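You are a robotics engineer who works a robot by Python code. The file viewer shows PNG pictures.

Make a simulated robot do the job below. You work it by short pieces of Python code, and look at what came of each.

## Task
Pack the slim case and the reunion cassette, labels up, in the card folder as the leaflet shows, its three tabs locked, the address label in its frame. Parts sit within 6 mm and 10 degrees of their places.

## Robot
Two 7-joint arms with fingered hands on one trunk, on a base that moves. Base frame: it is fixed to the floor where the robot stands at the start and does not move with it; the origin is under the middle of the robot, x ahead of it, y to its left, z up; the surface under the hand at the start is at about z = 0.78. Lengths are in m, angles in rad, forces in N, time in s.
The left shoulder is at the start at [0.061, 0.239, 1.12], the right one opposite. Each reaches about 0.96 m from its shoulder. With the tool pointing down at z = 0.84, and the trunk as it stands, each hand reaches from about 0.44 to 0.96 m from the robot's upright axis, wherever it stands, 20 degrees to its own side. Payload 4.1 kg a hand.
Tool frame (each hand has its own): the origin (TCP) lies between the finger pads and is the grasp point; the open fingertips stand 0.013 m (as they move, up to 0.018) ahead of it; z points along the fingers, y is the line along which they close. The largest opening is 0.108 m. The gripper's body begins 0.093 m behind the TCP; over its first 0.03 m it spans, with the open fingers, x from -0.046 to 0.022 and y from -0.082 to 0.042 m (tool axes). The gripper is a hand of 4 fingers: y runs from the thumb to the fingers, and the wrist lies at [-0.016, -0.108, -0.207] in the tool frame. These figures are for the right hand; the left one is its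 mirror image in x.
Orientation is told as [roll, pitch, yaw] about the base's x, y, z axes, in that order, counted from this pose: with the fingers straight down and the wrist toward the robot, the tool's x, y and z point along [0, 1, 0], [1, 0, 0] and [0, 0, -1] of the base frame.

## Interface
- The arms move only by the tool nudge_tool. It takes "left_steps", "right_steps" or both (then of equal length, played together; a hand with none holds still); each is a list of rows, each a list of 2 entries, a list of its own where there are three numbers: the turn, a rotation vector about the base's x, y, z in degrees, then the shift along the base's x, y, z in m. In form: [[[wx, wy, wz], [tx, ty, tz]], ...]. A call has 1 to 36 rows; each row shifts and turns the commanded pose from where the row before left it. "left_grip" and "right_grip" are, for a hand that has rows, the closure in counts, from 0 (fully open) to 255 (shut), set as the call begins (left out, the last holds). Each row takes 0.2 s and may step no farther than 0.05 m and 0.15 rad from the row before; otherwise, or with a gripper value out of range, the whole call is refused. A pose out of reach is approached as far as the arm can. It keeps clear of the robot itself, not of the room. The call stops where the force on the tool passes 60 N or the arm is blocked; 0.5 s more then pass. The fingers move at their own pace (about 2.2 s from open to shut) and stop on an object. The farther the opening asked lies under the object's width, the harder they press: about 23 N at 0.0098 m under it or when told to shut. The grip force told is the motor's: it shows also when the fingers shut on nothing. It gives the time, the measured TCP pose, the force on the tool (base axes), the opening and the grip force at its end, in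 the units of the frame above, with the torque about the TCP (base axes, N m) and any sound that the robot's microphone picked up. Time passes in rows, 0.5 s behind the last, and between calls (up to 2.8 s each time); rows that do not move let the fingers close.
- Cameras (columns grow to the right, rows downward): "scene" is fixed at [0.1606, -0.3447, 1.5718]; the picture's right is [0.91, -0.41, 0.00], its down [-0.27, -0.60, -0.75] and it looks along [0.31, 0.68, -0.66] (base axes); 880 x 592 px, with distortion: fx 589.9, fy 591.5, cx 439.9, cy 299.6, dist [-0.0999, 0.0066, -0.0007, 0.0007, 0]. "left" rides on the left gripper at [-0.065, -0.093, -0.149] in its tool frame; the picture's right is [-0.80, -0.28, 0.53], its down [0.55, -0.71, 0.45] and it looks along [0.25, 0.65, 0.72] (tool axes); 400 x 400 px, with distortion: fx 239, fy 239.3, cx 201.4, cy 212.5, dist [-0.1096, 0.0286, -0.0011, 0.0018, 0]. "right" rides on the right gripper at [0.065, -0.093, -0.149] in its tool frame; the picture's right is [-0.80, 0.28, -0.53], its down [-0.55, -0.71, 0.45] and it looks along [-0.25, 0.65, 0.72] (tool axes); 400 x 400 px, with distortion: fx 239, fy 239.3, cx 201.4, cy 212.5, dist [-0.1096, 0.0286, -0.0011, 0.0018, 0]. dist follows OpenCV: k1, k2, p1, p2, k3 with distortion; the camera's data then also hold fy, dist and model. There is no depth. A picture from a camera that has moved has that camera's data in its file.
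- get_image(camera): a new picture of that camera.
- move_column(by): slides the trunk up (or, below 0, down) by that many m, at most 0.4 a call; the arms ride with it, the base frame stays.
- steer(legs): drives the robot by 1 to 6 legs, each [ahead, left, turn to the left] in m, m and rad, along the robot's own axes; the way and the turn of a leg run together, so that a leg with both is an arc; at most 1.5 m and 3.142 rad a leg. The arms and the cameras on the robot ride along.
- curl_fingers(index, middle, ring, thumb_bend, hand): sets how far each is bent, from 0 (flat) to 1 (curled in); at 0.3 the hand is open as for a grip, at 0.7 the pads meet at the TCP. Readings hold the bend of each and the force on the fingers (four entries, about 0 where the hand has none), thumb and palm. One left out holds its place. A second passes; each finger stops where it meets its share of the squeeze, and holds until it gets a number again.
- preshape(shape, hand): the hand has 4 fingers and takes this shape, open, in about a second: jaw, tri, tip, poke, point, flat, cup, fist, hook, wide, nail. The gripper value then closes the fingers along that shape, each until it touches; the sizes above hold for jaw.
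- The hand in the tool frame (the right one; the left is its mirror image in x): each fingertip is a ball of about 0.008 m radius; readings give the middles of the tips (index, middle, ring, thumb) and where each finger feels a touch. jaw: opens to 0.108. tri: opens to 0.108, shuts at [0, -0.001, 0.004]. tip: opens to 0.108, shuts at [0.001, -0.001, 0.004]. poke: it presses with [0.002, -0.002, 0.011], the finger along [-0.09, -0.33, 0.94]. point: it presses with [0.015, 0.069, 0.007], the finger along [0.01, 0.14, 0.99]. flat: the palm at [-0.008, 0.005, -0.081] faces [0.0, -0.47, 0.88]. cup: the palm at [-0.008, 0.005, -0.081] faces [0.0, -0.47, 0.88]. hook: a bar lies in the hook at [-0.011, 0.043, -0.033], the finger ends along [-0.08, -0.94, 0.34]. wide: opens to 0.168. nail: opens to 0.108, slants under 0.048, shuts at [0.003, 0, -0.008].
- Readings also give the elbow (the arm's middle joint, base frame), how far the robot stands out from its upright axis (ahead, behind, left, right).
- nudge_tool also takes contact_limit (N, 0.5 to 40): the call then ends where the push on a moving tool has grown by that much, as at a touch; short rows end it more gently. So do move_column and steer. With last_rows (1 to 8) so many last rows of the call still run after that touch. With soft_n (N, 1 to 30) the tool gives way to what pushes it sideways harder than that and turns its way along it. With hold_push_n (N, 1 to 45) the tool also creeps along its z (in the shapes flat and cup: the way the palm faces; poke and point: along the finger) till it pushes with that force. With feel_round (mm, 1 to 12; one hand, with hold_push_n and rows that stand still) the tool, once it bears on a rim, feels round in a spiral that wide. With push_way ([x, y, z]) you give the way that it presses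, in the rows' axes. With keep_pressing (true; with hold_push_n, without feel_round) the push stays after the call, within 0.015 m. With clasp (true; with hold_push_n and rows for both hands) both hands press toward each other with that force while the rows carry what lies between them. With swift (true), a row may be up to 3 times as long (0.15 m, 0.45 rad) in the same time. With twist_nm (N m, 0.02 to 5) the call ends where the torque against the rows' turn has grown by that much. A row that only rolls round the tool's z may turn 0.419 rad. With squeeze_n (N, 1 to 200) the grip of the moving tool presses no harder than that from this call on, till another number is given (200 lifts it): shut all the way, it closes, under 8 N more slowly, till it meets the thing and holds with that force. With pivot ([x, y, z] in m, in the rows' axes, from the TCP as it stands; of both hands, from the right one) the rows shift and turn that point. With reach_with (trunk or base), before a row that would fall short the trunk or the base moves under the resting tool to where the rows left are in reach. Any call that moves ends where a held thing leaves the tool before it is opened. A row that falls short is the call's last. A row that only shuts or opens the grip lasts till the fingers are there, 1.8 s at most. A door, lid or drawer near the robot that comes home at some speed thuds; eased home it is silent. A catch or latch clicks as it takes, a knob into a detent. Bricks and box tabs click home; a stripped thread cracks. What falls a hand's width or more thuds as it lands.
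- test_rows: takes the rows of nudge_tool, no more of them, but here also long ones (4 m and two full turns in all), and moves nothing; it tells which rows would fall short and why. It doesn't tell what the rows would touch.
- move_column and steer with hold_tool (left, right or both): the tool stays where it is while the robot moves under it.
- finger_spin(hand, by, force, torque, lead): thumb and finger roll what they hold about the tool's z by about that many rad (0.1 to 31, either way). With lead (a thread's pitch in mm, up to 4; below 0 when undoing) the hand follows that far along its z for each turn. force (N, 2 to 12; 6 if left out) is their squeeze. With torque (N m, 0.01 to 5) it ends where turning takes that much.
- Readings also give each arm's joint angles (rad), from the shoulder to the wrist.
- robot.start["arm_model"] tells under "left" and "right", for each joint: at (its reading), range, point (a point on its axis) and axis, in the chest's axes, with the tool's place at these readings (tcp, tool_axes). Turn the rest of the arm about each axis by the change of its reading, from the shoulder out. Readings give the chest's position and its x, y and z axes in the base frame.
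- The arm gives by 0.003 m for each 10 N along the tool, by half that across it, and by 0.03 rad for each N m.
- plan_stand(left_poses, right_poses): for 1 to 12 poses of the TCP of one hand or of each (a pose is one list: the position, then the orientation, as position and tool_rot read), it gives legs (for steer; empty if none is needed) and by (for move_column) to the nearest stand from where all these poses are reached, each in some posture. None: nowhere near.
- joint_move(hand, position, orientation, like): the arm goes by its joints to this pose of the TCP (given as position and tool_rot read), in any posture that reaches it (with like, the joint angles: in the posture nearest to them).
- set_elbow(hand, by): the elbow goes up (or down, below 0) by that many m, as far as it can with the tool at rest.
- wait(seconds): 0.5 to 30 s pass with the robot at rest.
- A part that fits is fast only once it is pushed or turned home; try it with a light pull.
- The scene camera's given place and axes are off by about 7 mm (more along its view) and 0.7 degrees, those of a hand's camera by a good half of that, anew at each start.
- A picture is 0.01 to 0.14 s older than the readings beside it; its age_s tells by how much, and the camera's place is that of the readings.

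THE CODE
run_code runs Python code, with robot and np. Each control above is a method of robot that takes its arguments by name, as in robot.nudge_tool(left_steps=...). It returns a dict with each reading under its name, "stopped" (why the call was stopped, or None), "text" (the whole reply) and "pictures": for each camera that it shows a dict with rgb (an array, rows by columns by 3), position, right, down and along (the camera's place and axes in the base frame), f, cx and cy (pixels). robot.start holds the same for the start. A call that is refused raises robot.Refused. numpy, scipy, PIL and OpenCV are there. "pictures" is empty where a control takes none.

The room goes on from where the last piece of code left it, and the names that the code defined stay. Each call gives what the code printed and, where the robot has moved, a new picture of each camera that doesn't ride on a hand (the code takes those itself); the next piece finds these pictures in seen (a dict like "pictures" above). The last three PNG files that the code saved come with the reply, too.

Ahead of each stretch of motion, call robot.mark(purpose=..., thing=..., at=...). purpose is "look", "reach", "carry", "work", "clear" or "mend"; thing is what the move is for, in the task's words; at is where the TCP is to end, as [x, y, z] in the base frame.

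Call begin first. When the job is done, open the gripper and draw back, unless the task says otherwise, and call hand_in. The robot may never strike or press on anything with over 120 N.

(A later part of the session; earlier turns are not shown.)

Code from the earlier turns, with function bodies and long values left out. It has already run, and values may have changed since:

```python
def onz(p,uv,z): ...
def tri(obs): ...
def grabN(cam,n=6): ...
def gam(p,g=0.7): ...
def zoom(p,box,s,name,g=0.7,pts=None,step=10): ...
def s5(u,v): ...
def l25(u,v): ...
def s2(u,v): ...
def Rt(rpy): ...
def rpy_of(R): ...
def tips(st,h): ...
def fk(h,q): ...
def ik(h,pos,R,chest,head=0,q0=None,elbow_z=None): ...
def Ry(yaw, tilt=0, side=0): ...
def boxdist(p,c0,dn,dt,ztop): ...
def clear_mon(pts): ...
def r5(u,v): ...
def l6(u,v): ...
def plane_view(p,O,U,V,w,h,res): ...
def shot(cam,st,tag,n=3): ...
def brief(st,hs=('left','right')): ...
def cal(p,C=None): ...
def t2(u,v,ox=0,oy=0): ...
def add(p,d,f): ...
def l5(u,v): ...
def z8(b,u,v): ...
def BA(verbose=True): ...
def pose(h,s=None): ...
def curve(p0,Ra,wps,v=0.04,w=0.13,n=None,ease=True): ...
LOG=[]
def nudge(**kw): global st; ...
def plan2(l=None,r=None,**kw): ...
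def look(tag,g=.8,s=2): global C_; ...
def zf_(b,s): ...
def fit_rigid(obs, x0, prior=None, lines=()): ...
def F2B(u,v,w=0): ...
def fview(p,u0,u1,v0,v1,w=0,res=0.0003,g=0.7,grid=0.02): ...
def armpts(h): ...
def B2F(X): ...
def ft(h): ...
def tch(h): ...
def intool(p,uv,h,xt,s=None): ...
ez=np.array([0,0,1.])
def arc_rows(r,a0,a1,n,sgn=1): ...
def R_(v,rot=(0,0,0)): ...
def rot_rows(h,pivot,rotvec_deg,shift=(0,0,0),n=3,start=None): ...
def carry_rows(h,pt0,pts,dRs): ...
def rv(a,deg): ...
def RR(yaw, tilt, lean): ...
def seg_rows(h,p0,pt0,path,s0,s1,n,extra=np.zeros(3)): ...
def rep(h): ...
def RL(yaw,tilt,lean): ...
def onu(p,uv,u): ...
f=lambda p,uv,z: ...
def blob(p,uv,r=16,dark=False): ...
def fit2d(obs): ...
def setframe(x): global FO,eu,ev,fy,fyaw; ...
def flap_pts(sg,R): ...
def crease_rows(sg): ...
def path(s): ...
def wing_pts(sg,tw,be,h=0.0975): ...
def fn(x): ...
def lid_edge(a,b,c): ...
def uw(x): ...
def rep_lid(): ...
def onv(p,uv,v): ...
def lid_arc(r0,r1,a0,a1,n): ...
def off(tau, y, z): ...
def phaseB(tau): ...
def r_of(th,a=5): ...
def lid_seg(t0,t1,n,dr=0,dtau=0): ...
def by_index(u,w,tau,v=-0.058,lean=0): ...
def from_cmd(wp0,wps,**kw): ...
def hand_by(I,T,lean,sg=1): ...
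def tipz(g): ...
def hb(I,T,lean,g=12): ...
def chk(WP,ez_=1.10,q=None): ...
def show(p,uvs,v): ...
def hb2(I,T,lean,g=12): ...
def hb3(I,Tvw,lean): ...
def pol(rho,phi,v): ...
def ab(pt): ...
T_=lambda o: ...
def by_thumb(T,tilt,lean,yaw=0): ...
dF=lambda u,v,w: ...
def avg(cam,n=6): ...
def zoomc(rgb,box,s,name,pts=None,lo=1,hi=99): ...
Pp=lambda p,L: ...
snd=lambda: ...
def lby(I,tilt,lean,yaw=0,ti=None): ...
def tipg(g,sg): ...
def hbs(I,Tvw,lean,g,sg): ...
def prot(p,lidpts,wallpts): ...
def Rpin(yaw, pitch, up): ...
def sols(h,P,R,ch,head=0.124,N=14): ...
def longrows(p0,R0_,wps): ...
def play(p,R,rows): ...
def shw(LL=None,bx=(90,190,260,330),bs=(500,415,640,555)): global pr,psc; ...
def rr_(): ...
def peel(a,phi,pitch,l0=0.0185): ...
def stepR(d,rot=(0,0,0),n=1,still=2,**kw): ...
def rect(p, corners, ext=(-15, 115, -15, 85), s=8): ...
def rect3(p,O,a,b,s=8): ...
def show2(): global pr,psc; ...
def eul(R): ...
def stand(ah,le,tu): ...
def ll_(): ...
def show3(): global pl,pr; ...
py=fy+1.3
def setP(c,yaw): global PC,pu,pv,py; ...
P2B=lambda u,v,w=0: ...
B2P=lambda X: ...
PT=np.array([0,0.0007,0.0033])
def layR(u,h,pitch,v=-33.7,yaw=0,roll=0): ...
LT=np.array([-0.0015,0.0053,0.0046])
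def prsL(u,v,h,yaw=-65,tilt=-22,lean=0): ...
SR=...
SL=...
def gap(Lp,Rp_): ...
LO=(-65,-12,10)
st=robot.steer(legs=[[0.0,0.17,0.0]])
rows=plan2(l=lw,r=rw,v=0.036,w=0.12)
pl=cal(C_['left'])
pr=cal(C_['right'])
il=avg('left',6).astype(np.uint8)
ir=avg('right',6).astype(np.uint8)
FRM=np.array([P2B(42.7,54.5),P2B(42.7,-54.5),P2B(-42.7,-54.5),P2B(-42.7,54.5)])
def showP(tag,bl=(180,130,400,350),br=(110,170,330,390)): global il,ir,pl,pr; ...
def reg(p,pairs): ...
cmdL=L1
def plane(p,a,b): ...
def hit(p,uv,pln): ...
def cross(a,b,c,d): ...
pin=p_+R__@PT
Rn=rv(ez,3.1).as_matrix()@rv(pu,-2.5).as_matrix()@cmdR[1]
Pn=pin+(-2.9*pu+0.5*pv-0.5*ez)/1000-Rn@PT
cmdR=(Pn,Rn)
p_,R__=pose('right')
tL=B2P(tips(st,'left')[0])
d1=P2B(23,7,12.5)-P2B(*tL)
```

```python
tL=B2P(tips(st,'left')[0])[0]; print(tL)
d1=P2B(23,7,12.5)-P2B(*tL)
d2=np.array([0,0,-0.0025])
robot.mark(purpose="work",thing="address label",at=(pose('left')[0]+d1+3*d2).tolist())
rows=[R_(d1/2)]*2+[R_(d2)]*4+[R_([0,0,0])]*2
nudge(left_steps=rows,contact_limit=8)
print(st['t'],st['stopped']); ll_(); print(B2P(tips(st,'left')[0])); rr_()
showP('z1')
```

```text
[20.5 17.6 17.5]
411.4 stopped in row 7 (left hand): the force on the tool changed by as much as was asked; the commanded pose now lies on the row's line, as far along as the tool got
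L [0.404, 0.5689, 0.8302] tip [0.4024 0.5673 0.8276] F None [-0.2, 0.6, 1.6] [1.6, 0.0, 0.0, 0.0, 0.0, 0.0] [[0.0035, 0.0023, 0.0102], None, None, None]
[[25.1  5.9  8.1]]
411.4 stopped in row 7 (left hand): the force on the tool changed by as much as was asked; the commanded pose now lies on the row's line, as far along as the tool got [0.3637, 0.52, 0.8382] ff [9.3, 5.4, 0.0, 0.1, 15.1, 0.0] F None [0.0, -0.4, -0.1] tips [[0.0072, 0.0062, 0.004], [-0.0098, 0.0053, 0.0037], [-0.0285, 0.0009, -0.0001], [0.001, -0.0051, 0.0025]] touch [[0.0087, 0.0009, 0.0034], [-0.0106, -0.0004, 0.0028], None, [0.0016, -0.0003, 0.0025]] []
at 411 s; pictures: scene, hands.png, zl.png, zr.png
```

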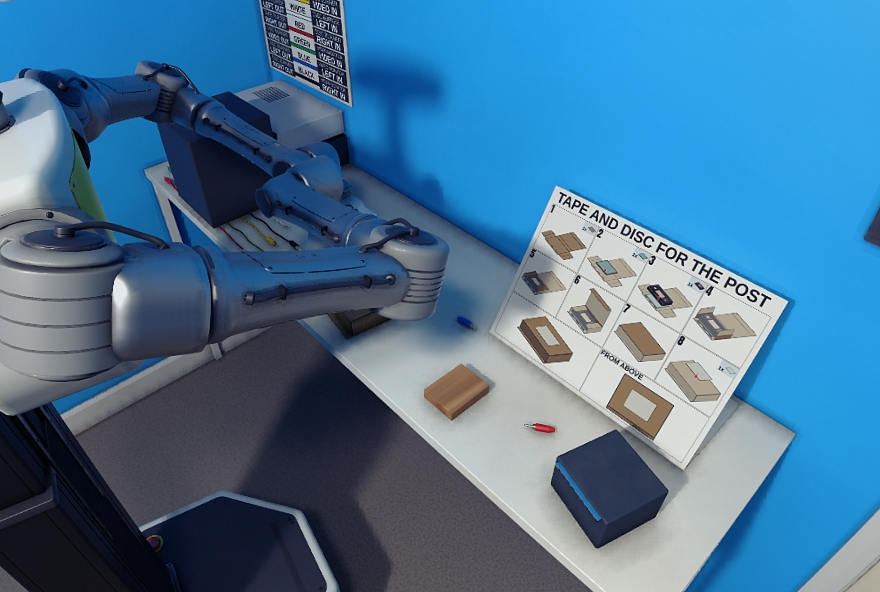

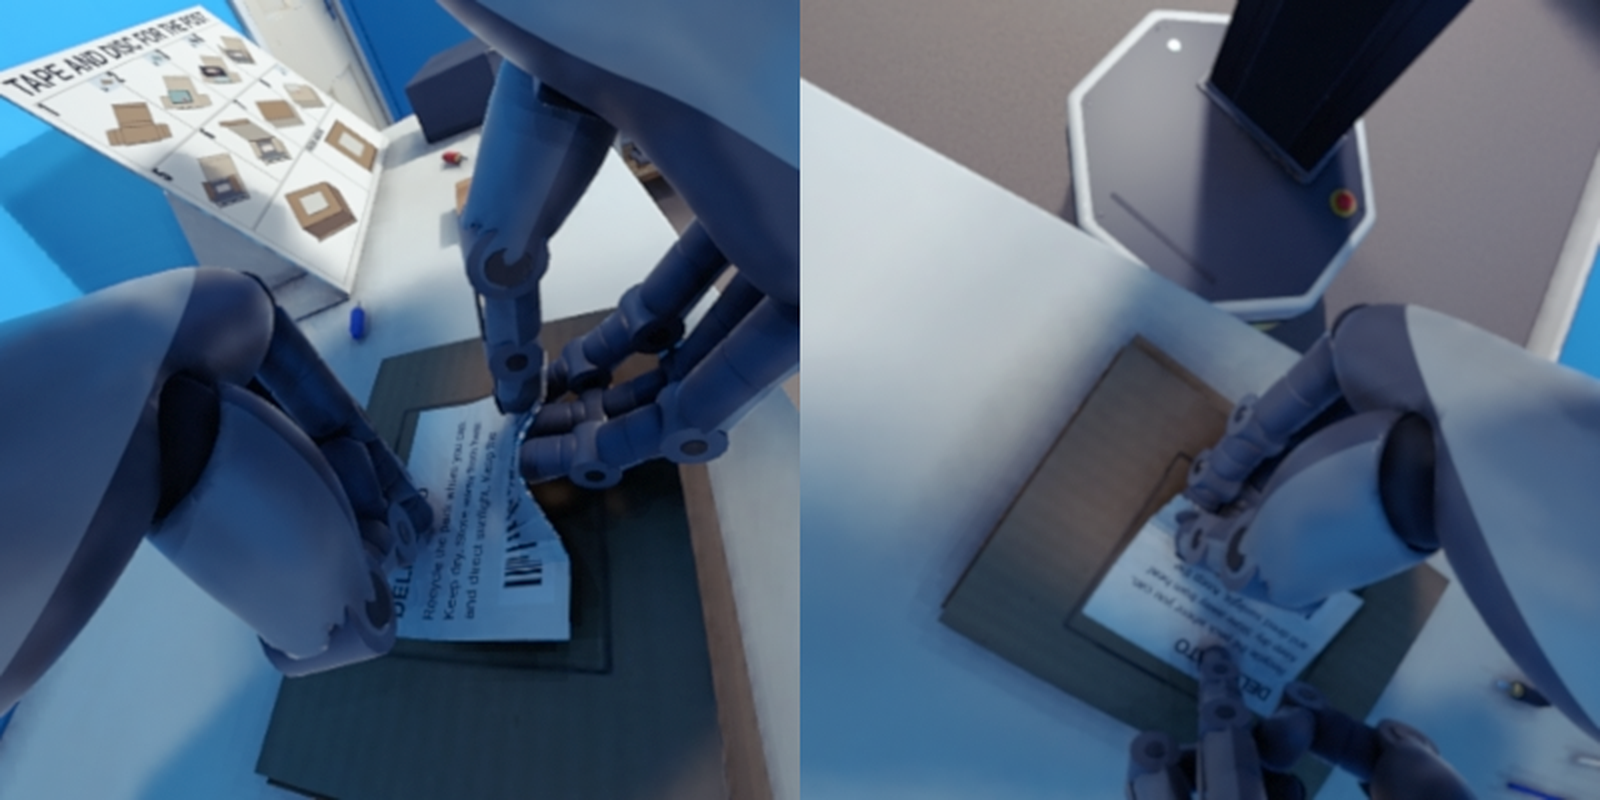

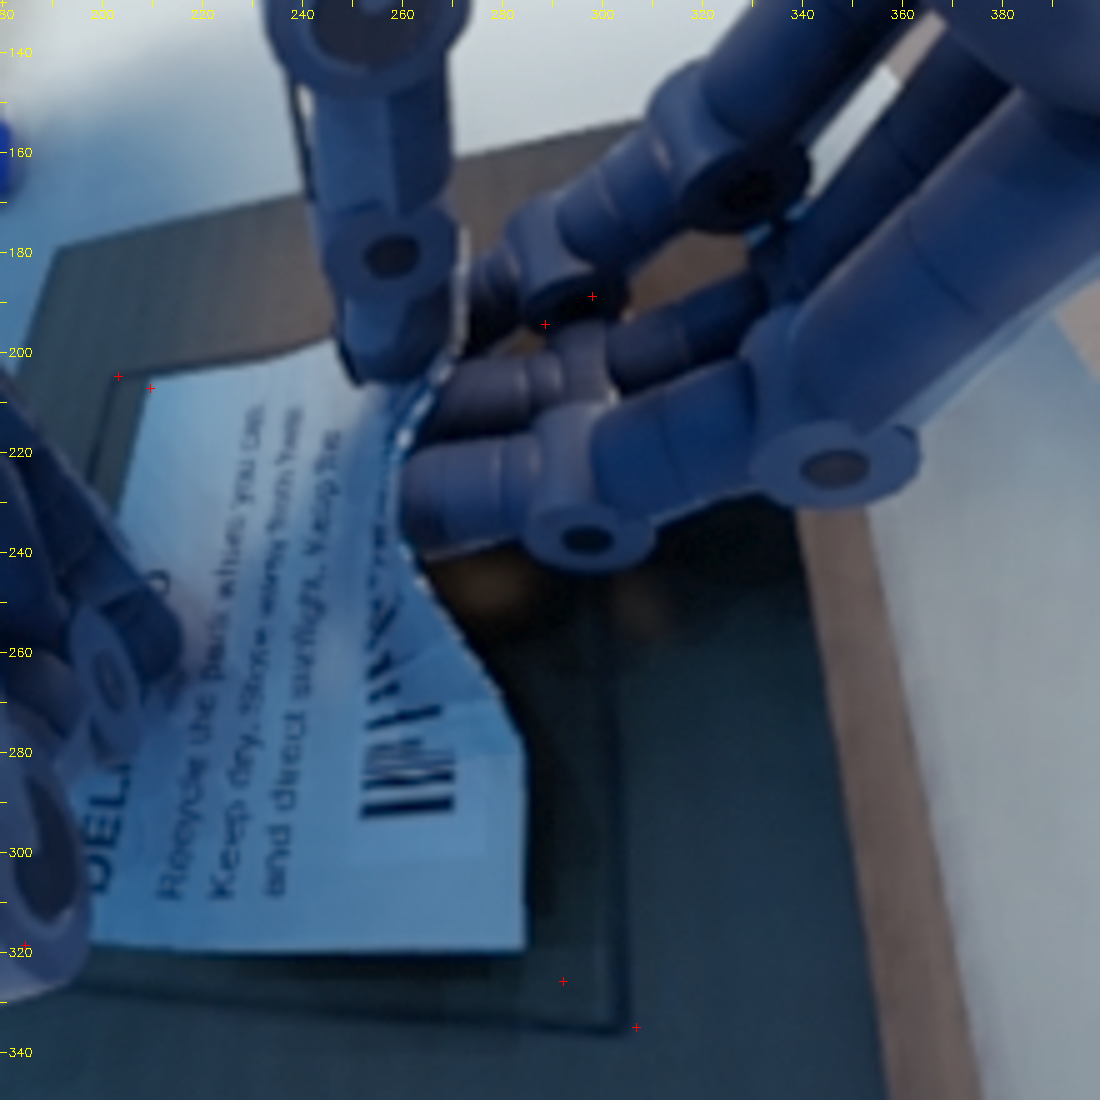

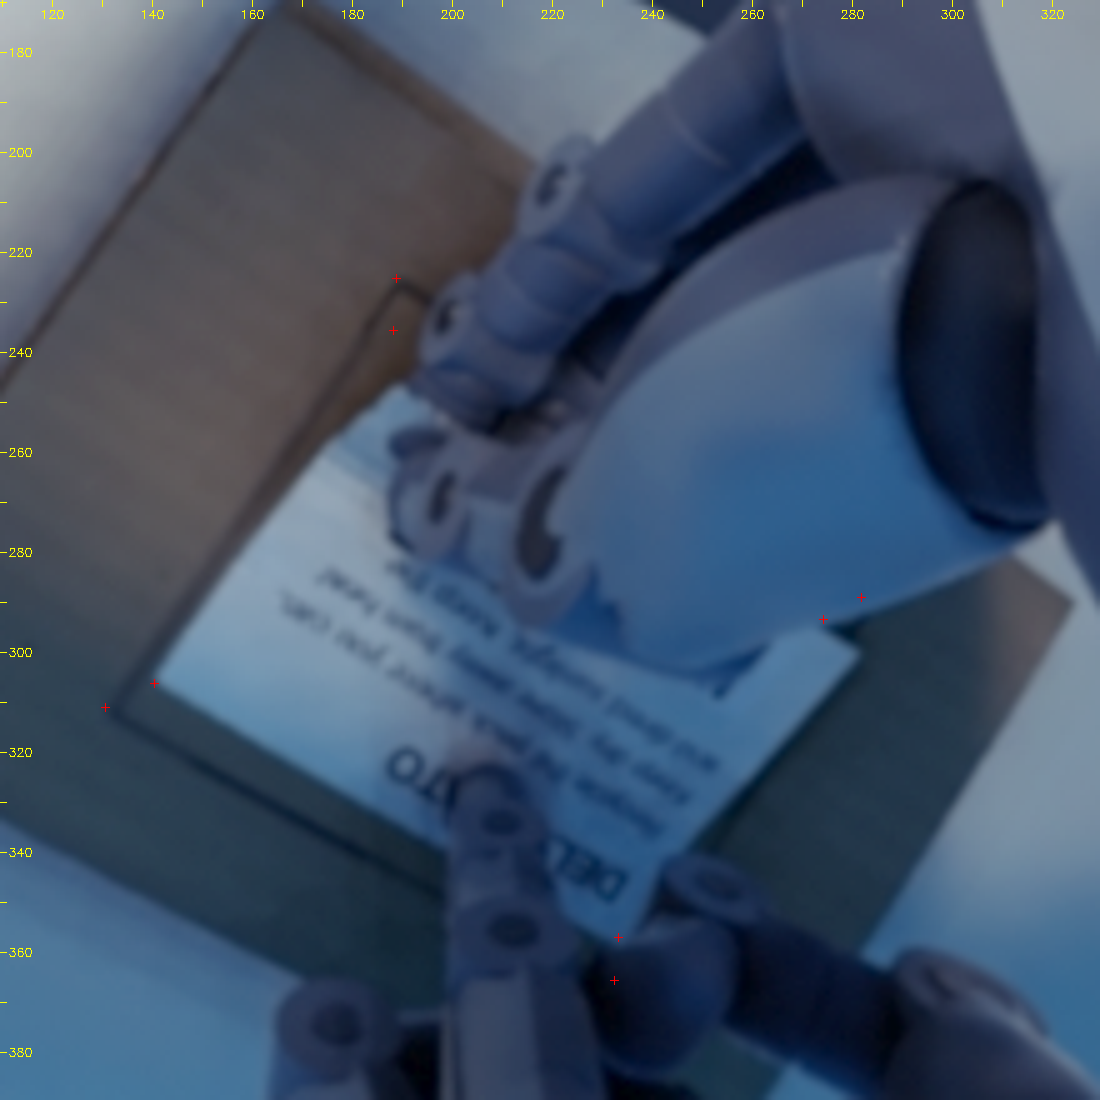

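```python
robot.mark(purpose="work",thing="address label",at=(pose('left')[0]+[0,0,-0.004]).tolist())
nudge(left_steps=[R_([0,0,-0.002])]*2+[R_([0,0,0])]*2)
ll_(); print(B2P(tips(st,'left')[0]))
FL=st['left_mean force']
if FL[2]>3:
    zt=cmdR[1][:,2]
    rows=[R_([0,0,0.0015])]*2+[R_([0,0,0.0003])]+[R_(-zt*d) for d in (0.004,0.008,0.012,0.014,0.008)]
    tot=np.sum([r[1] for r in rows],axis=0)
    robot.mark(purpose="clear",thing="address label",at=(cmdR[0]+tot).tolist())
    nudge(right_steps=rows,right_grip=230)
    cmdR=(cmdR[0]+tot,cmdR[1])
    rr_(); ll_()
showP('z2')
```

```text
L [0.4039, 0.5686, 0.8303] tip [0.4023 0.567  0.8277] F [-0.27, 1.38, 10.85] [-0.4, 1.2, 10.8] [10.8, 0.0, 0.1, 0.1, 0.1, 0.0] [[0.0035, 0.0033, 0.0106], None, None, None]
[[24.9  5.6  8.2]]
414.8 None [0.3365, 0.5168, 0.8797] ff [0.4, 0.0, 0.0, 0.0, 0.0, 0.0] F None [-0.1, 0.0, -0.4] tips [[0.008, 0.0118, 0.0034], [-0.0097, 0.0109, 0.0046], [-0.0284, 0.007, 0.0], [0.0008, -0.0101, 0.0017]] touch [[0.0079, 0.0051, 0.0028], None, None, None] []
L [0.4034, 0.5684, 0.8308] tip [0.4041 0.563  0.828 ] F None [-0.3, -0.1, 10.2] [10.4, 0.1, 0.0, 0.1, 0.0, 0.1] [[0.0044, 0.0074, 0.0126], None, None, None]
at 415 s; pictures: scene, hands.png, zl.png, zr.png
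```

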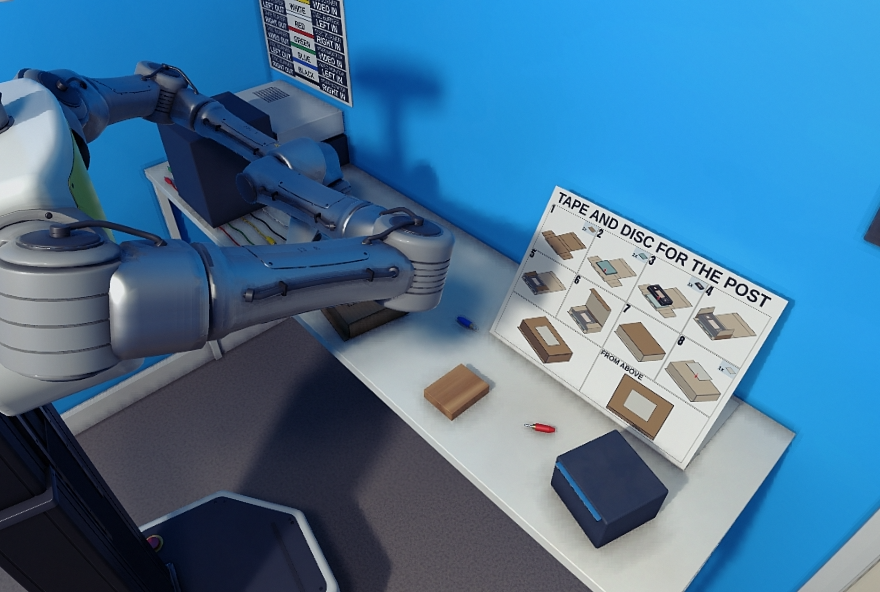

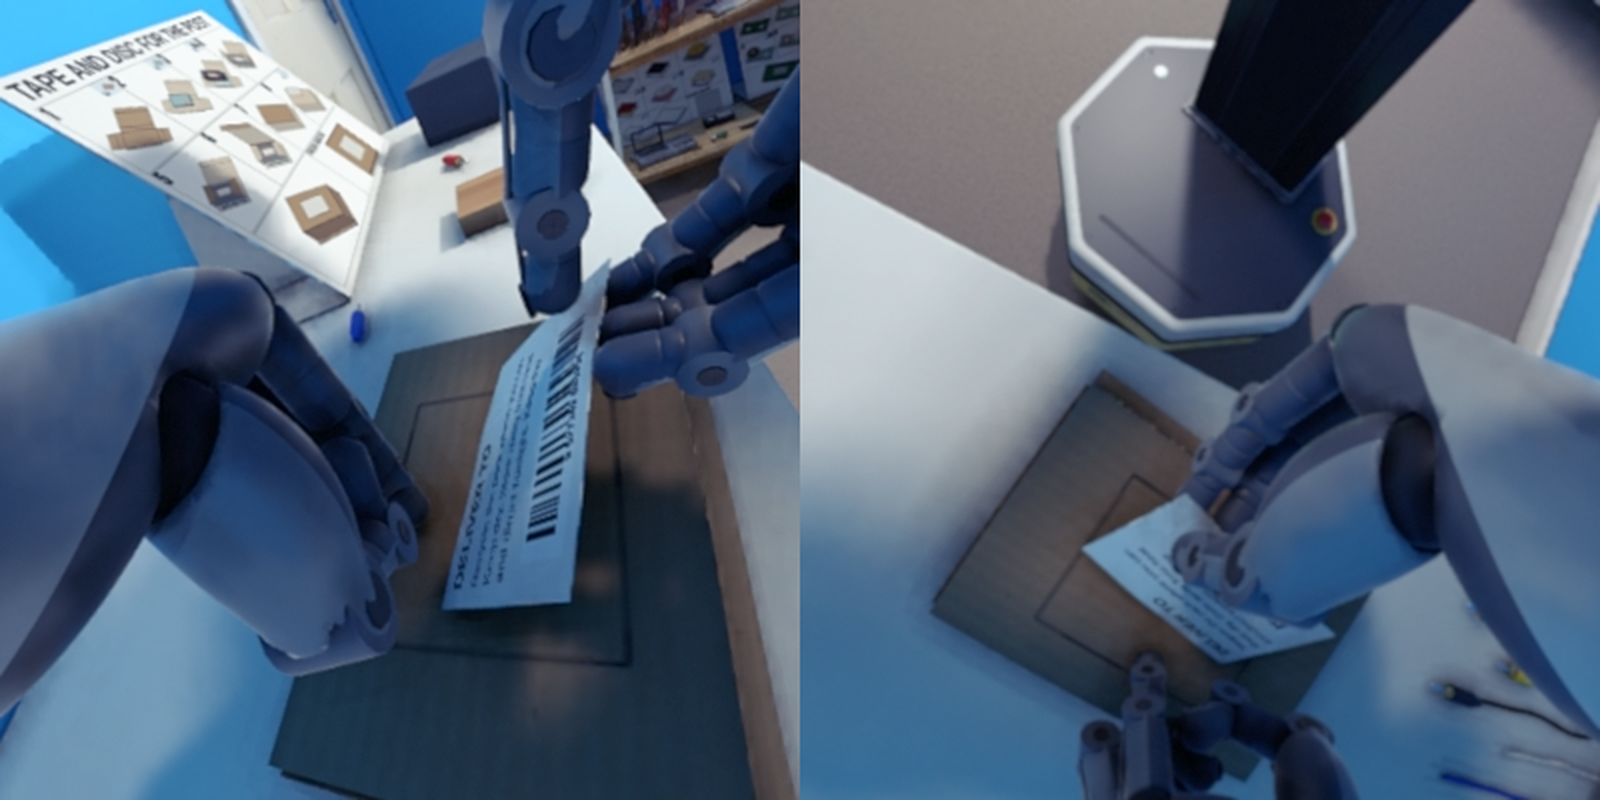

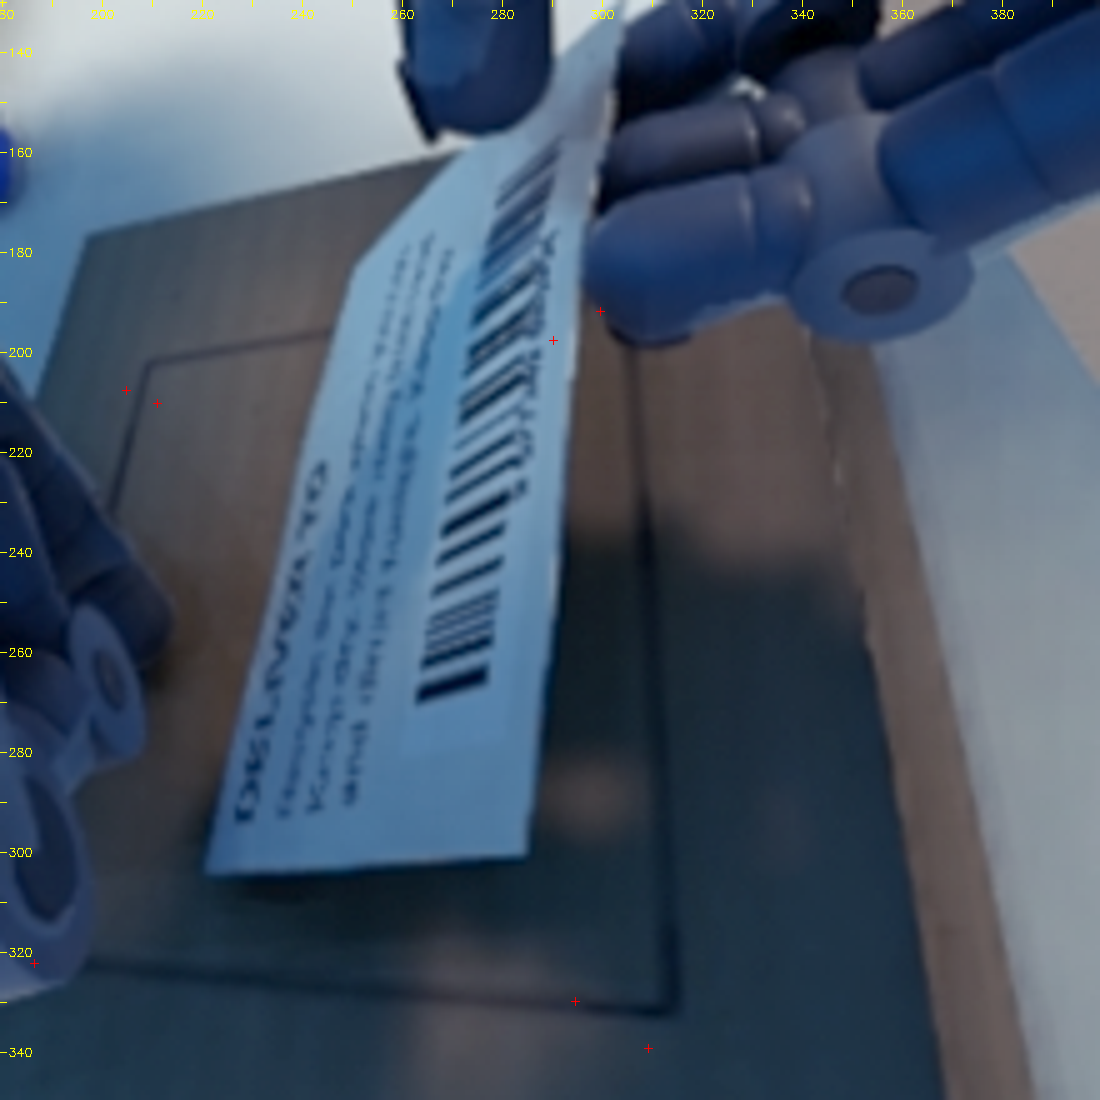

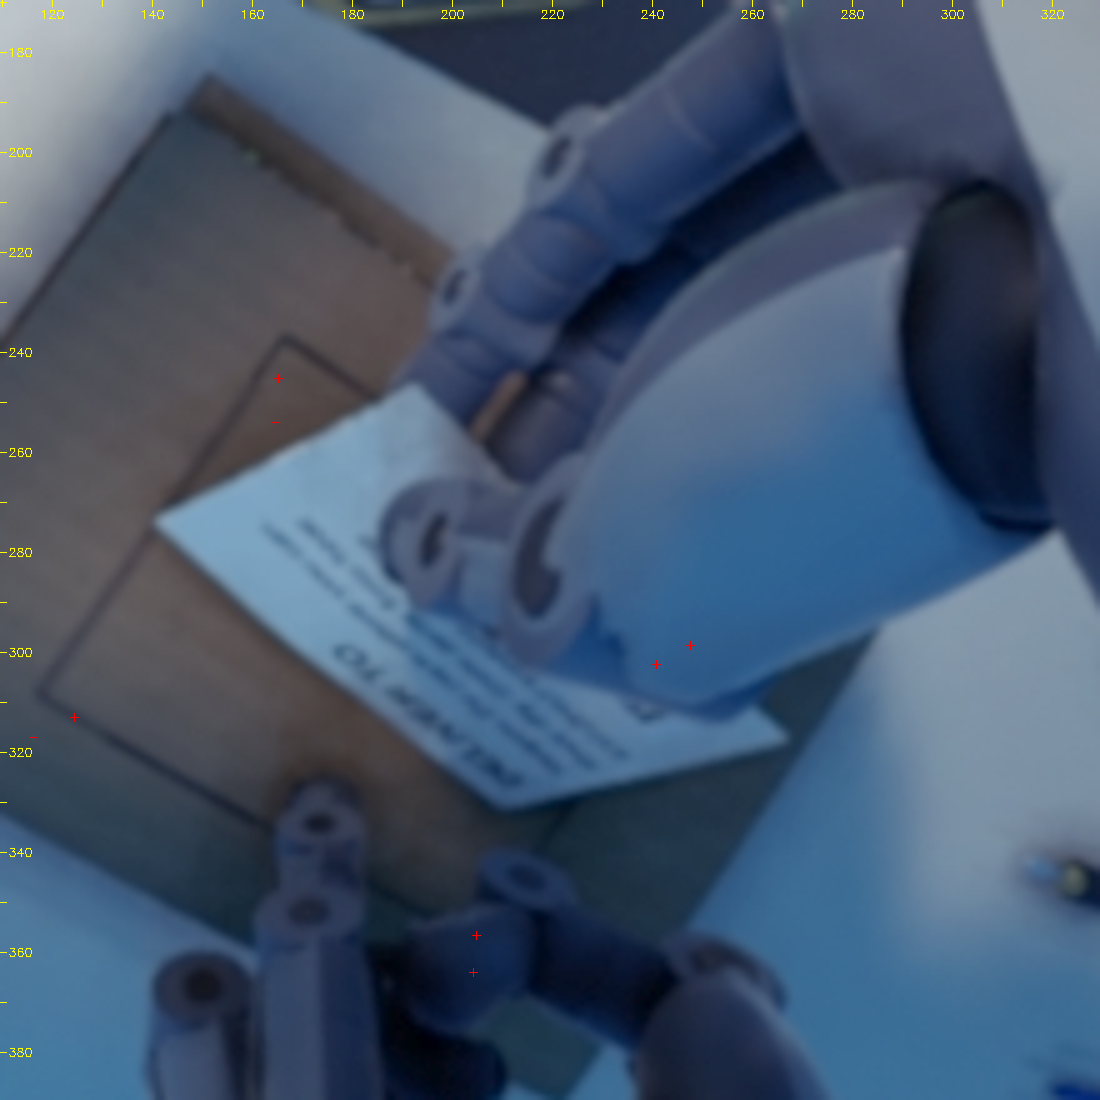

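```python
print(st['text'])
print(FRM, py, pu, pv, PT, LT)
zoom(il,(180,110,340,350),5,'zl.png',g=0.6)
zoom(ir,(100,220,290,370),6,'zr.png',g=0.6)
```

```text
t: 414.8
left_position: [0.4034, 0.5684, 0.8308]
left_tool_rot: [-0.156, -0.147, -0.927]
left_contact_force: [-0.3, -0.1, 10.2]
left_moment: [-0.04, -0.08, -0.02]
left_grip_width: 0.0
left_finger_force: 0.1
left_shape: poke
left_bend: [0.7, 0.93, 0.95, 1.0]
left_finger forces: [10.4, 0.1, 0.0, 0.1, 0.0, 0.1]
left_fingertips: [[-0.0021, 0.0043, 0.0038], [0.0102, -0.0038, -0.0509], [0.026, -0.0088, -0.0595], [-0.0064, -0.003, -0.0443]]
left_touch: [[0.0044, 0.0074, 0.0126], -, -, -]
left_joint angles: [0.716, 1.136, -1.187, 2.012, 1.365, -0.494, -0.138]
left_elbow: [0.0991, 0.8951, 1.14]
right_position: [0.3365, 0.5168, 0.8797]
right_tool_rot: [0.059, 0.627, -2.908]
right_contact_force: [-0.1, 0.0, -0.4]
right_moment: [-0.01, 0.01, -0.03]
right_grip_width: 0.0092
right_finger_force: 0.1
right_shape: jaw
right_bend: [0.67, 0.67, 0.7, 0.67]
right_finger forces: [0.4, 0.0, 0.0, 0.0, 0.0, 0.0]
right_fingertips: [[0.008, 0.0118, 0.0034], [-0.0097, 0.0109, 0.0046], [-0.0284, 0.007, 0.0], [0.0008, -0.0101, 0.0017]]
right_touch: [[0.0079, 0.0051, 0.0028], -, -, -]
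right_joint angles: [1.246, 0.122, -1.415, 1.805, 1.223, -1.602, -1.311]
right_elbow: [0.3562, 0.1954, 1.1281]
right joints allow a turn about the tool's z of: [2.618, -2.443]
trunk travel left (down, up): [-0.759, 0.181]
robot x, y, heading: [-0.1059, 0.3122, 0.123]
stands out: [0.602, 0.289, 0.622, 0.309]
chest position: [-0.102, 0.3161, 1.2518]
chest axes: [[0.9923, 0.1239, -0.0028], [-0.1239, 0.9923, -0.0016], [0.0026, 0.0019, 1.0]]
[[0.41113146 0.61821398 0.8195    ]
 [0.43050692 0.51094986 0.8195    ]
 [0.34646696 0.49576945 0.8195    ]
 [0.3270915  0.60303357 0.8195    ]] 10.239109329991228 [0.9840745 0.1777565 0.       ] [-0.1777565  0.9840745  0.       ] [0.     0.0007 0.0033] [-0.0015  0.0053  0.0046]
at 415 s; pictures: zl.png, zr.png
```

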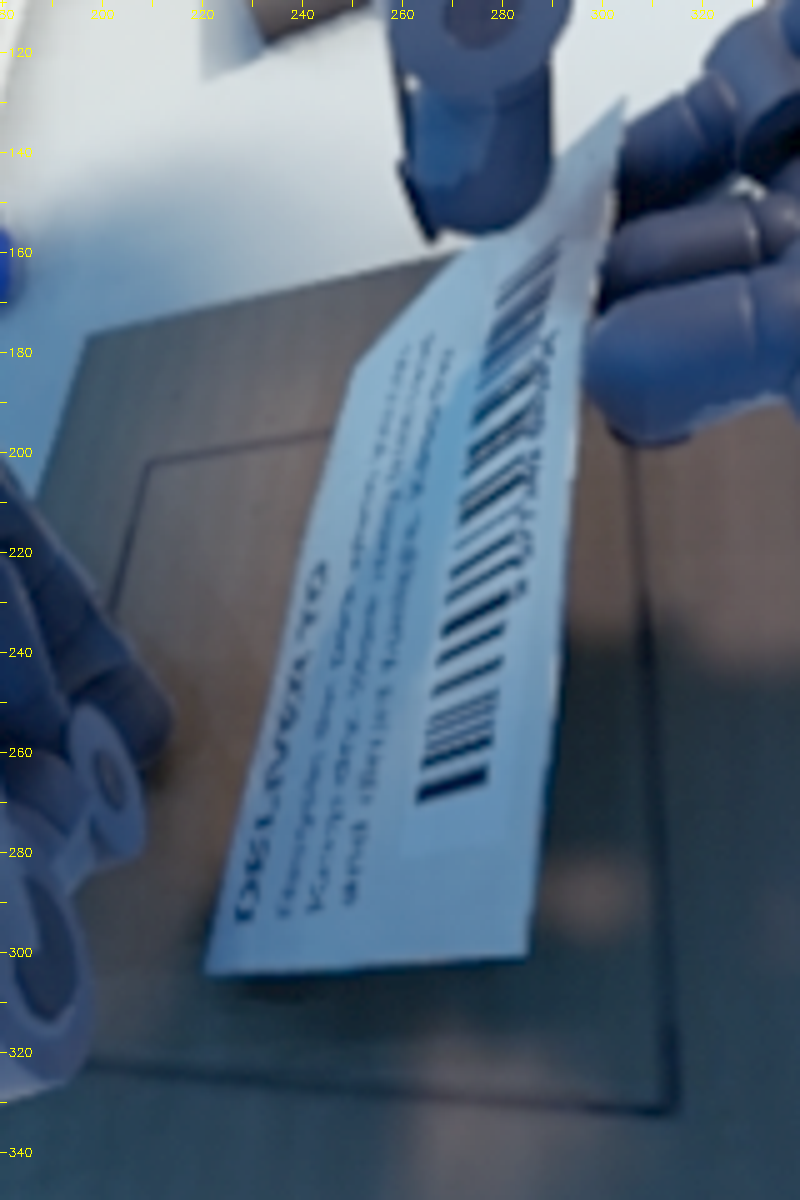

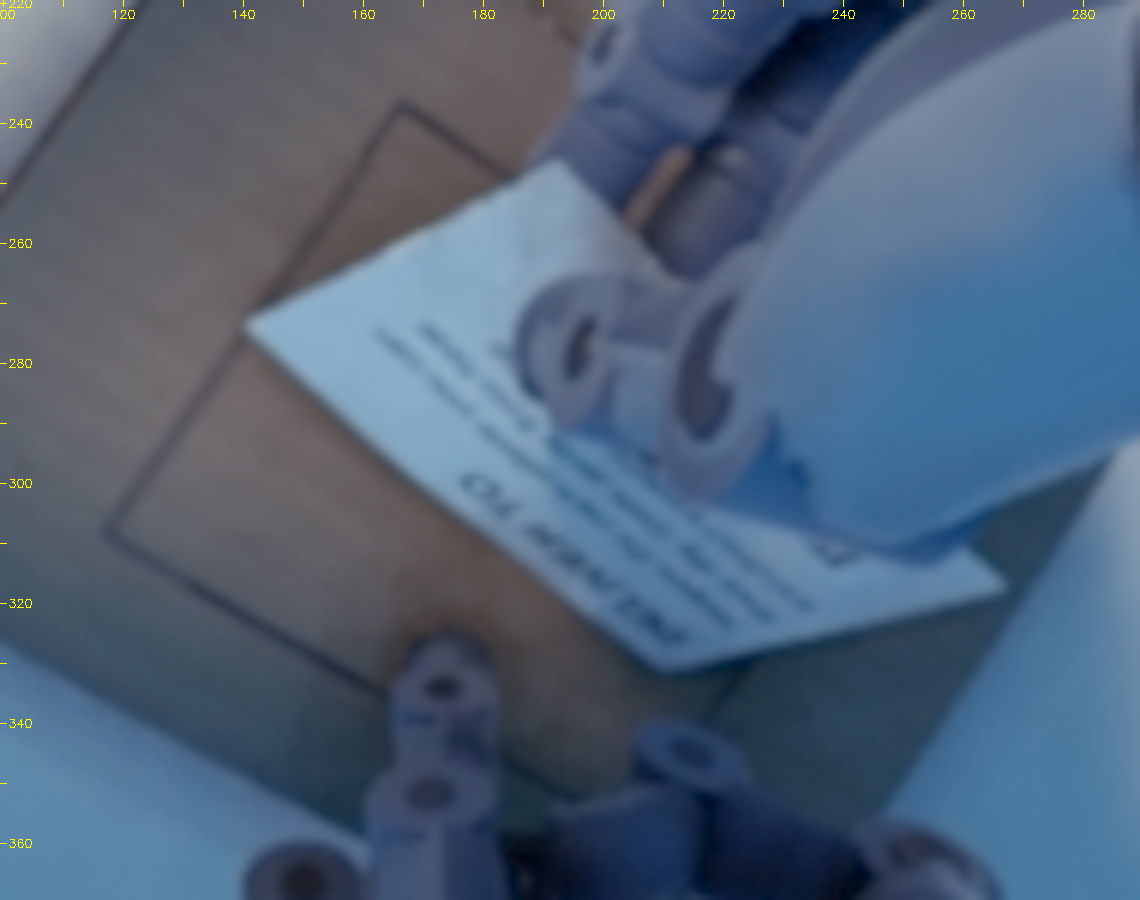

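```python
LLp=dict(FL=(220.5,304),NL=(285,301),NR=(304.5,128.5),FR=(250,183))
LRp=dict(FR=(139.5,273.5),FL=(210,331.5),NL=(267.5,317),NR=(192.5,245.5))
pR,RR=pose('right')
LX={}
for k in LLp:
    X,e=tri([(pl,LLp[k]),(pr,LRp[k])]); LX[k]=X; print(k,B2P(X),e,'tool',((X-pR)@RR*1000).round(1))
for a,b in [('FL','FR'),('NL','NR'),('FL','NL'),('FR','NR')]: print(a,b,np.linalg.norm(LX[a]-LX[b]))
print('frame FR',B2P(onz(pl,(208.8,201.8),.8195)),B2P(onz(pr,(116.8,308.5),.8195)), B2P(tri([(pl,(208.8,201.8)),(pr,(116.8,308.5))])[0]))
print('frame NL',B2P(onz(pl,(314.5,331.7),.8195)),'NR',B2P(onz(pr,(166.3,236.5),.8195)))
print('tips R',B2P(tips(st,'right'))); print('tip L',B2P(tips(st,'left')))
pL,RL=pose('left'); print('touchL',B2P(pL+RL@np.array(st['left_touch'][0])))
for kw,s in LOG[-3:]: print(s['t'],s.get('left_fingertips')[0],s.get('left_touch'),s['left_contact_force'])
```

```text
FL [[ 9.2 37.2  2.8]] [array([ 2.1, -0. ]), array([-0.4,  1.3])] tool [-70.7 -16.2  78.6]
NL [[-40.8  51.6  49.3]] [array([4.8, 0. ]), array([-0.8,  1.9])] tool [-83.9  -3.8  11.3]
NR [[-57.  -46.8  60.5]] [array([ 3.9, -0.9]), array([-1.6,  2.4])] tool [14.6  7.1 -4.6]
FR [[ -7.1 -61.2  13.1]] [array([ 2.3, -0.2]), array([-0.9,  1.9])] tool [27.7 -4.8 63.3]
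FL FR 0.10030660331731715
NL NR 0.10041356251443058
FL NL 0.06971823052775479
FR NR 0.07023601517087626
frame FR [[ 39.7 -61.3   0. ]] [[ 35.1 -58.7   0. ]] [[ 36.1 -58.6   2.2]]
frame NL [[-45.6  50.5   0. ]] NR [[-50.5 -58.5   0. ]]
tips R [[-56.1 -40.6  50.9]
 [-55.1 -23.   49.6]
 [-55.   -4.   54.7]
 [-39.6 -32.4  64.8]]
tip L [[26.   1.4  8.5]
 [37.4 24.7 58.9]
 [50.  37.5 64.2]
 [22.5 15.6 55.1]]
touchL [[32.5 -0.3 -0.6]]
411.4 [-0.0018, 0.0, 0.0029] [[0.0035, 0.0023, 0.0102], None, None, None] [-0.2, 0.6, 1.6]
412.7 [-0.0018, 0.0, 0.0029] [[0.0035, 0.0033, 0.0106], None, None, None] [-0.4, 1.2, 10.8]
414.8 [-0.0021, 0.0043, 0.0038] [[0.0044, 0.0074, 0.0126], None, None, None] [-0.3, -0.1, 10.2]
at 415 s; pictures: none, as the robot has not moved
```

```python
for kw,s in LOG[-48:]:
    r=kw.get('right_steps'); l=kw.get('left_steps')
    tr=(np.sum([x[1] for x in r],axis=0)*1000).round(0) if r else None
    ex={k:v for k,v in kw.items() if 'steps' not in k}
    print(s['t'],'nR',len(r) if r else 0,tr,'nL',len(l) if l else 0,ex,'w',s['right_grip_width'],'ff',s['right_finger forces'],'F',s.get('right_mean force') or s['right_contact_force'],(s['stopped'] or '')[:30])
```

```text
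318.6 nR 1 [0. 0. 0.] nL 0 {'right_grip': 255, 'squeeze_n': 14} w 0.0 ff [1.8, 1.1, 0.1, 0.0, 4.1, 0.0] F [0.04, 0.1, 0.46] 
321.1 nR 10 [12.  0. 19.] nL 0 {} w 0.0 ff [13.1, 9.2, 0.0, 0.1, 11.9, 0.0] F [-10.83, 0.06, -2.17] 
322.4 nR 4 [-6.  0.  0.] nL 0 {} w 0.0 ff [10.4, 7.5, 0.1, 0.0, 10.8, 0.0] F [-2.66, 0.95, -8.07] 
324.9 nR 10 [-10.  -1. -19.] nL 0 {} w 0.0 ff [7.3, 5.2, 0.1, 0.0, 11.4, 0.0] F [6.27, -0.43, -1.28] 
326.0 nR 3 [-2.  0.  0.] nL 0 {} w 0.0 ff [7.1, 5.1, 0.0, 0.0, 10.4, 0.1] F [10.01, -0.3, -2.32] 
327.1 nR 3 [-2.  0.  0.] nL 0 {} w 0.0 ff [6.9, 4.9, 0.0, 0.0, 10.4, 0.1] F [11.55, 0.13, -2.26] 
328.2 nR 3 [ 6.  0. -0.] nL 0 {} w 0.0 ff [6.8, 4.6, 0.0, 0.0, 13.6, 0.0] F [1.71, -1.69, 1.71] 
330.7 nR 10 [ 4.  1. 10.] nL 0 {} w 0.0 ff [8.3, 5.9, 0.0, 0.0, 13.2, 0.1] F [-4.38, -2.39, 1.47] 
333.4 nR 3 [-6. -1.  5.] nL 0 {'right_grip': 241} w 0.0047 ff [0.0, 0.0, 0.1, 0.0, 0.1, 0.0] F [-0.5, 0.0, -0.2] 
335.7 nR 4 [0. 0. 0.] nL 0 {'right_grip': 255, 'squeeze_n': 20} w 0.0001 ff [10.3, 7.5, 0.1, 0.0, 16.6, 0.1] F [0.87, 0.45, -0.11] 
338.0 nR 9 [9. 0. 7.] nL 0 {} w 0.0001 ff [9.3, 7.9, 0.0, 0.0, 16.9, 0.1] F [0.87, -2.08, -2.26] 
339.3 nR 4 [ 0. -1.  2.] nL 0 {} w 0.0001 ff [15.7, 5.3, 0.0, 0.0, 19.0, 0.0] F [-0.77, 1.98, -7.38] 
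340.6 nR 4 [0. 0. 2.] nL 0 {} w 0.0001 ff [10.5, 6.5, 0.1, 0.1, 16.1, 0.1] F [1.0, -0.92, -10.62] 
341.7 nR 3 [ 0.  0. -5.] nL 0 {} w 0.0001 ff [11.6, 6.4, 0.1, 0.0, 18.6, 0.0] F [0.13, -0.82, -0.68] 
344.9 nR 14 [  4.  -1. -21.] nL 0 {'right_grip': 232, 'contact_limit': 5} w 0.0098 ff [2.3, 0.1, 0.0, 0.1, 0.0, 0.1] F [-1.7, 0.0, -1.0] 
347.0 nR 5 [-1.  0. -0.] nL 0 {'right_grip': 255, 'squeeze_n': 20} w 0.0 ff [7.4, 10.3, 0.0, 0.1, 18.6, 0.0] F [-3.38, 1.31, 1.44] 
348.3 nR 4 [-4.  0.  2.] nL 0 {} w 0.0 ff [1.3, 4.7, 0.0, 0.0, 3.1, 0.1] F [-1.7, 1.07, -0.83] 
350.2 nR 3 [-7.  1. -1.] nL 0 {'right_grip': 228} w 0.0121 ff [0.0, 0.0, 0.0, 0.0, 0.1, 0.0] F [-0.4, -0.3, -0.6] 
359.9 nR 16 [-0. -1.  9.] nL 16 {} w 0.0123 ff [0.0, 0.1, 0.0, 0.0, 0.0, 0.0] F [-0.2, -0.1, 0.0] 
361.4 nR 5 [ 2.  1. -1.] nL 5 {'right_grip': 255, 'squeeze_n': 23} w 0.0 ff [9.2, 10.7, 0.0, 0.0, 19.6, 0.1] F [1.8, -3.0, 0.3] 
363.1 nR 6 [-5. -1.  5.] nL 6 {} w 0.0 ff [10.2, 10.1, 0.1, 0.1, 17.1, 0.1] F [11.74, 2.9, -10.58] 
364.2 nR 3 [-2.  1.  1.] nL 0 {} w 0.0 ff [8.5, 11.1, 0.0, 0.0, 18.3, 0.1] F [12.15, 2.52, -11.85] 
365.3 nR 3 [-2. -0.  1.] nL 0 {} w 0.0 ff [7.3, 11.2, 0.0, 0.0, 16.2, 0.1] F [11.7, 1.72, -12.16] 
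366.2 nR 2 [ 6.  0. -5.] nL 0 {} w 0.0 ff [8.1, 12.2, 0.0, 0.0, 19.5, 0.1] F [0.4, -1.6, -1.0] 
370.0 nR 8 [-0. -9. -7.] nL 0 {'right_grip': 225} w 0.0129 ff [0.0, 0.0, 0.1, 0.0, 0.0, 0.0] F [0.18, 0.29, 0.12] 
371.3 nR 4 [0. 2. 0.] nL 0 {'right_grip': 255, 'squeeze_n': 23} w 0.0001 ff [10.6, 6.6, 0.9, 0.0, 20.7, 0.1] F [-0.02, 0.36, 0.42] 
373.6 nR 9 [ 4.  0. 11.] nL 0 {} w 0.0001 ff [14.2, 8.2, 4.0, 0.0, 21.1, 0.0] F [2.25, 0.71, -3.54] 
374.7 nR 3 [-2. -0.  3.] nL 0 {} w 0.0001 ff [12.6, 8.3, 5.1, 0.1, 18.2, 0.0] F [3.57, -0.37, -6.85] 
375.8 nR 3 [-2. -0.  3.] nL 0 {} w 0.0001 ff [11.4, 7.8, 3.9, 0.1, 15.7, 0.0] F [7.98, -0.19, -13.08] 
377.5 nR 6 [0. 0. 0.] nL 6 {'right_grip': 255, 'squeeze_n': 45} w 0.0001 ff [9.8, 8.3, 6.6, 0.0, 14.8, 0.1] F [8.64, 0.4, -12.98] 
378.6 nR 3 [-1. -0.  2.] nL 0 {} w 0.0001 ff [18.1, 7.0, 0.9, 0.0, 17.1, 0.0] F [10.3, 0.78, -14.48] 
379.7 nR 3 [-1. -0.  2.] nL 0 {} w 0.0001 ff [15.4, 7.6, 0.6, 0.0, 17.6, 0.0] F [12.05, 2.9, -14.84] 
384.8 nR 3 [ 5.  1. -7.] nL 0 {} w 0.0001 ff [11.8, 8.6, 2.5, 0.0, 19.8, 0.0] F [0.2, -2.3, -0.1] 
386.1 nR 4 [ 3.  0. -5.] nL 0 {} w 0.0001 ff [14.1, 9.3, 0.8, 0.0, 24.6, 0.0] F [-9.92, -4.53, 7.09] 
387.2 nR 3 [-3. -0.  5.] nL 0 {'right_grip': 225} w 0.0158 ff [1.0, 0.5, 0.1, 0.1, 0.0, 0.0] F [4.3, 1.8, -1.4] 
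389.5 nR 9 [ -6. -28. -12.] nL 0 {} w 0.0114 ff [0.0, 0.0, 0.0, 0.0, 0.0, 0.0] F [0.8, -0.5, -0.2] 
391.0 nR 4 [0. 0. 0.] nL 0 {'right_grip': 255, 'squeeze_n': 20} w 0.0 ff [9.6, 6.7, 0.1, 0.1, 16.5, 0.0] F [1.04, 0.58, 0.2] 
393.1 nR 8 [ 6.  0. 11.] nL 0 {} w 0.0 ff [9.7, 6.6, 0.0, 0.1, 15.6, 0.1] F [-1.1, -0.4, -0.14] 
394.2 nR 3 [-1. -0.  2.] nL 0 {} w 0.0 ff [9.7, 6.2, 0.1, 0.0, 16.2, 0.0] F [0.53, -0.42, 0.12] 
395.7 nR 5 [-2.  3.  9.] nL 0 {'contact_limit': 6} w 0.0 ff [9.8, 5.7, 0.1, 0.0, 15.9, 0.0] F [0.44, -0.11, -0.02] 
398.7 nR 9 [-30.   4.  35.] nL 9 {} w 0.0 ff [9.0, 5.3, 0.0, 0.1, 14.9, 0.0] F [0.2, -0.4, 0.3] 
404.9 nR 14 [-71. 412. -42.] nL 14 {} w 0.0 ff [9.1, 5.5, 0.1, 0.0, 15.1, 0.0] F [0.4, -0.9, -0.1] 
406.1 nR 4 [  5.   2. -20.] nL 4 {} w 0.0 ff [9.1, 5.6, 0.1, 0.0, 15.0, 0.0] F [-0.3, 0.6, 0.3] 
408.2 nR 8 [ -2.  -1. -15.] nL 8 {} w 0.0 ff [9.1, 5.4, 0.0, 0.1, 15.1, 0.0] F [0.3, 0.4, 0.2] 
409.4 nR 3 [-3.  0. -1.] nL 0 {} w 0.0 ff [9.1, 5.4, 0.0, 0.0, 15.1, 0.0] F [-0.3, -0.6, 0.0] 
411.4 nR 0 None nL 8 {'contact_limit': 8} w 0.0 ff [9.3, 5.4, 0.0, 0.1, 15.1, 0.0] F [0.0, -0.4, -0.1] stopped in row 7 (left hand): 
412.7 nR 0 None nL 4 {} w 0.0 ff [9.3, 5.2, 0.0, 0.0, 15.1, 0.0] F [0.28, -0.31, -0.11] 
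414.8 nR 8 [-27.  -4.  40.] nL 0 {'right_grip': 230} w 0.0092 ff [0.4, 0.0, 0.0, 0.0, 0.0, 0.0] F [-0.1, 0.0, -0.4]
at 415 s; pictures: none, as the robot has not moved
```

```python
for kw,s in LOG[-7:]:
    p,R=pose('right',s); pl_,Rl_=pose('left',s)
    print(s['t'],'pinch',B2P(p+R@PT)[0],'pitch',round(np.degrees(np.arcsin(-R[2,2])),1),'x.z',R[2,0].round(3),'Ltip',B2P(tips(s,'left')[0])[0],'gap',gap((pl_,Rl_),(p,R)),s['right_joint angles'])
print(SL); print(SR)
print([ (j['range']) for j in robot.start['arm_model']['right']['joints']] if 'joints' in robot.start['arm_model']['right'] else robot.start['arm_model']['right'].keys())
```

```text
404.9 pinch [-18.8 -34.8  52.6] pitch 24.8 x.z -0.04 Ltip [25.1 78.2 44.4] gap (76, 1, 8) [1.206, 0.131, -1.679, 1.922, 0.611, -1.592, -1.059]
406.1 pinch [-13.5 -33.3  32.3] pitch 25.0 x.z -0.035 Ltip [28.3 59.4 34.5] gap (60, 1, 8) [1.183, 0.106, -1.698, 1.855, 0.599, -1.574, -1.045]
408.2 pinch [-17.6 -33.9  17.1] pitch 53.8 x.z 0.001 Ltip [20.4 17.4 17.3] gap (29, 11, 3) [1.192, 0.126, -1.443, 1.695, 1.157, -1.501, -1.368]
409.4 pinch [-20.6 -34.   15.7] pitch 54.0 x.z 0.048 Ltip [20.5 17.6 17.5] gap (29, 11, 3) [1.21, 0.106, -1.461, 1.679, 1.182, -1.531, -1.407]
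411.4 pinch [-20.1 -33.8  15.6] pitch 54.0 x.z 0.048 Ltip [25.1  5.9  8.1] gap (26, 11, 3) [1.211, 0.105, -1.461, 1.674, 1.183, -1.529, -1.408]
412.7 pinch [-20.3 -33.9  15.7] pitch 53.9 x.z 0.048 Ltip [24.9  5.6  8.2] gap (26, 11, 3) [1.211, 0.105, -1.461, 1.672, 1.183, -1.529, -1.41]
414.8 pinch [-47.4 -32.2  57.1] pitch 53.9 x.z 0.048 Ltip [26.   1.4  8.5] gap (50, 11, 1) [1.246, 0.122, -1.415, 1.805, 1.223, -1.602, -1.311]
[((-1.5, 5, 5), 7), ((-5, 14, -14), 9), ((-8, 24, -36), 10), ((-7, -1, -42), 9), ((-8, -24, -48), 11), ((-6, -45, -65), 15), ((-3, -52, -90), 22), ((0, -55, -110), 27), ((10, 8, -35), 12), ((28, 8, -40), 12), ((30, 28, -72), 18), ((-7, 28, -72), 18), ((25, -10, -105), 26), ((12, -55, -145), 35), ((16, -108, -207), 52), ((-65, -93, -149), 24)]
[((0, -5, 3), 8), ((0, -26, -14), 10), ((0, -40, -35), 11), ((0, -50, -56), 14), ((3, -55, -80), 20), ((0, -55, -108), 27), ((9, 6, 4), 7), ((-10, 6, 4), 7), ((-28, 1, 0), 7), ((-28, 16, -11), 8), ((-28, 34, -32), 9), ((-30, 28, -75), 18), ((5, 28, -75), 18), ((-25, -10, -105), 26), ((-12, -55, -145), 35), ((-16, -108, -207), 52), ((65, -93, -149), 24)]
dict_keys(['at', 'range', 'point', 'axis', 'slides', 'tcp', 'tool_axes'])
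at 415 s; pictures: none, as the robot has not moved
```

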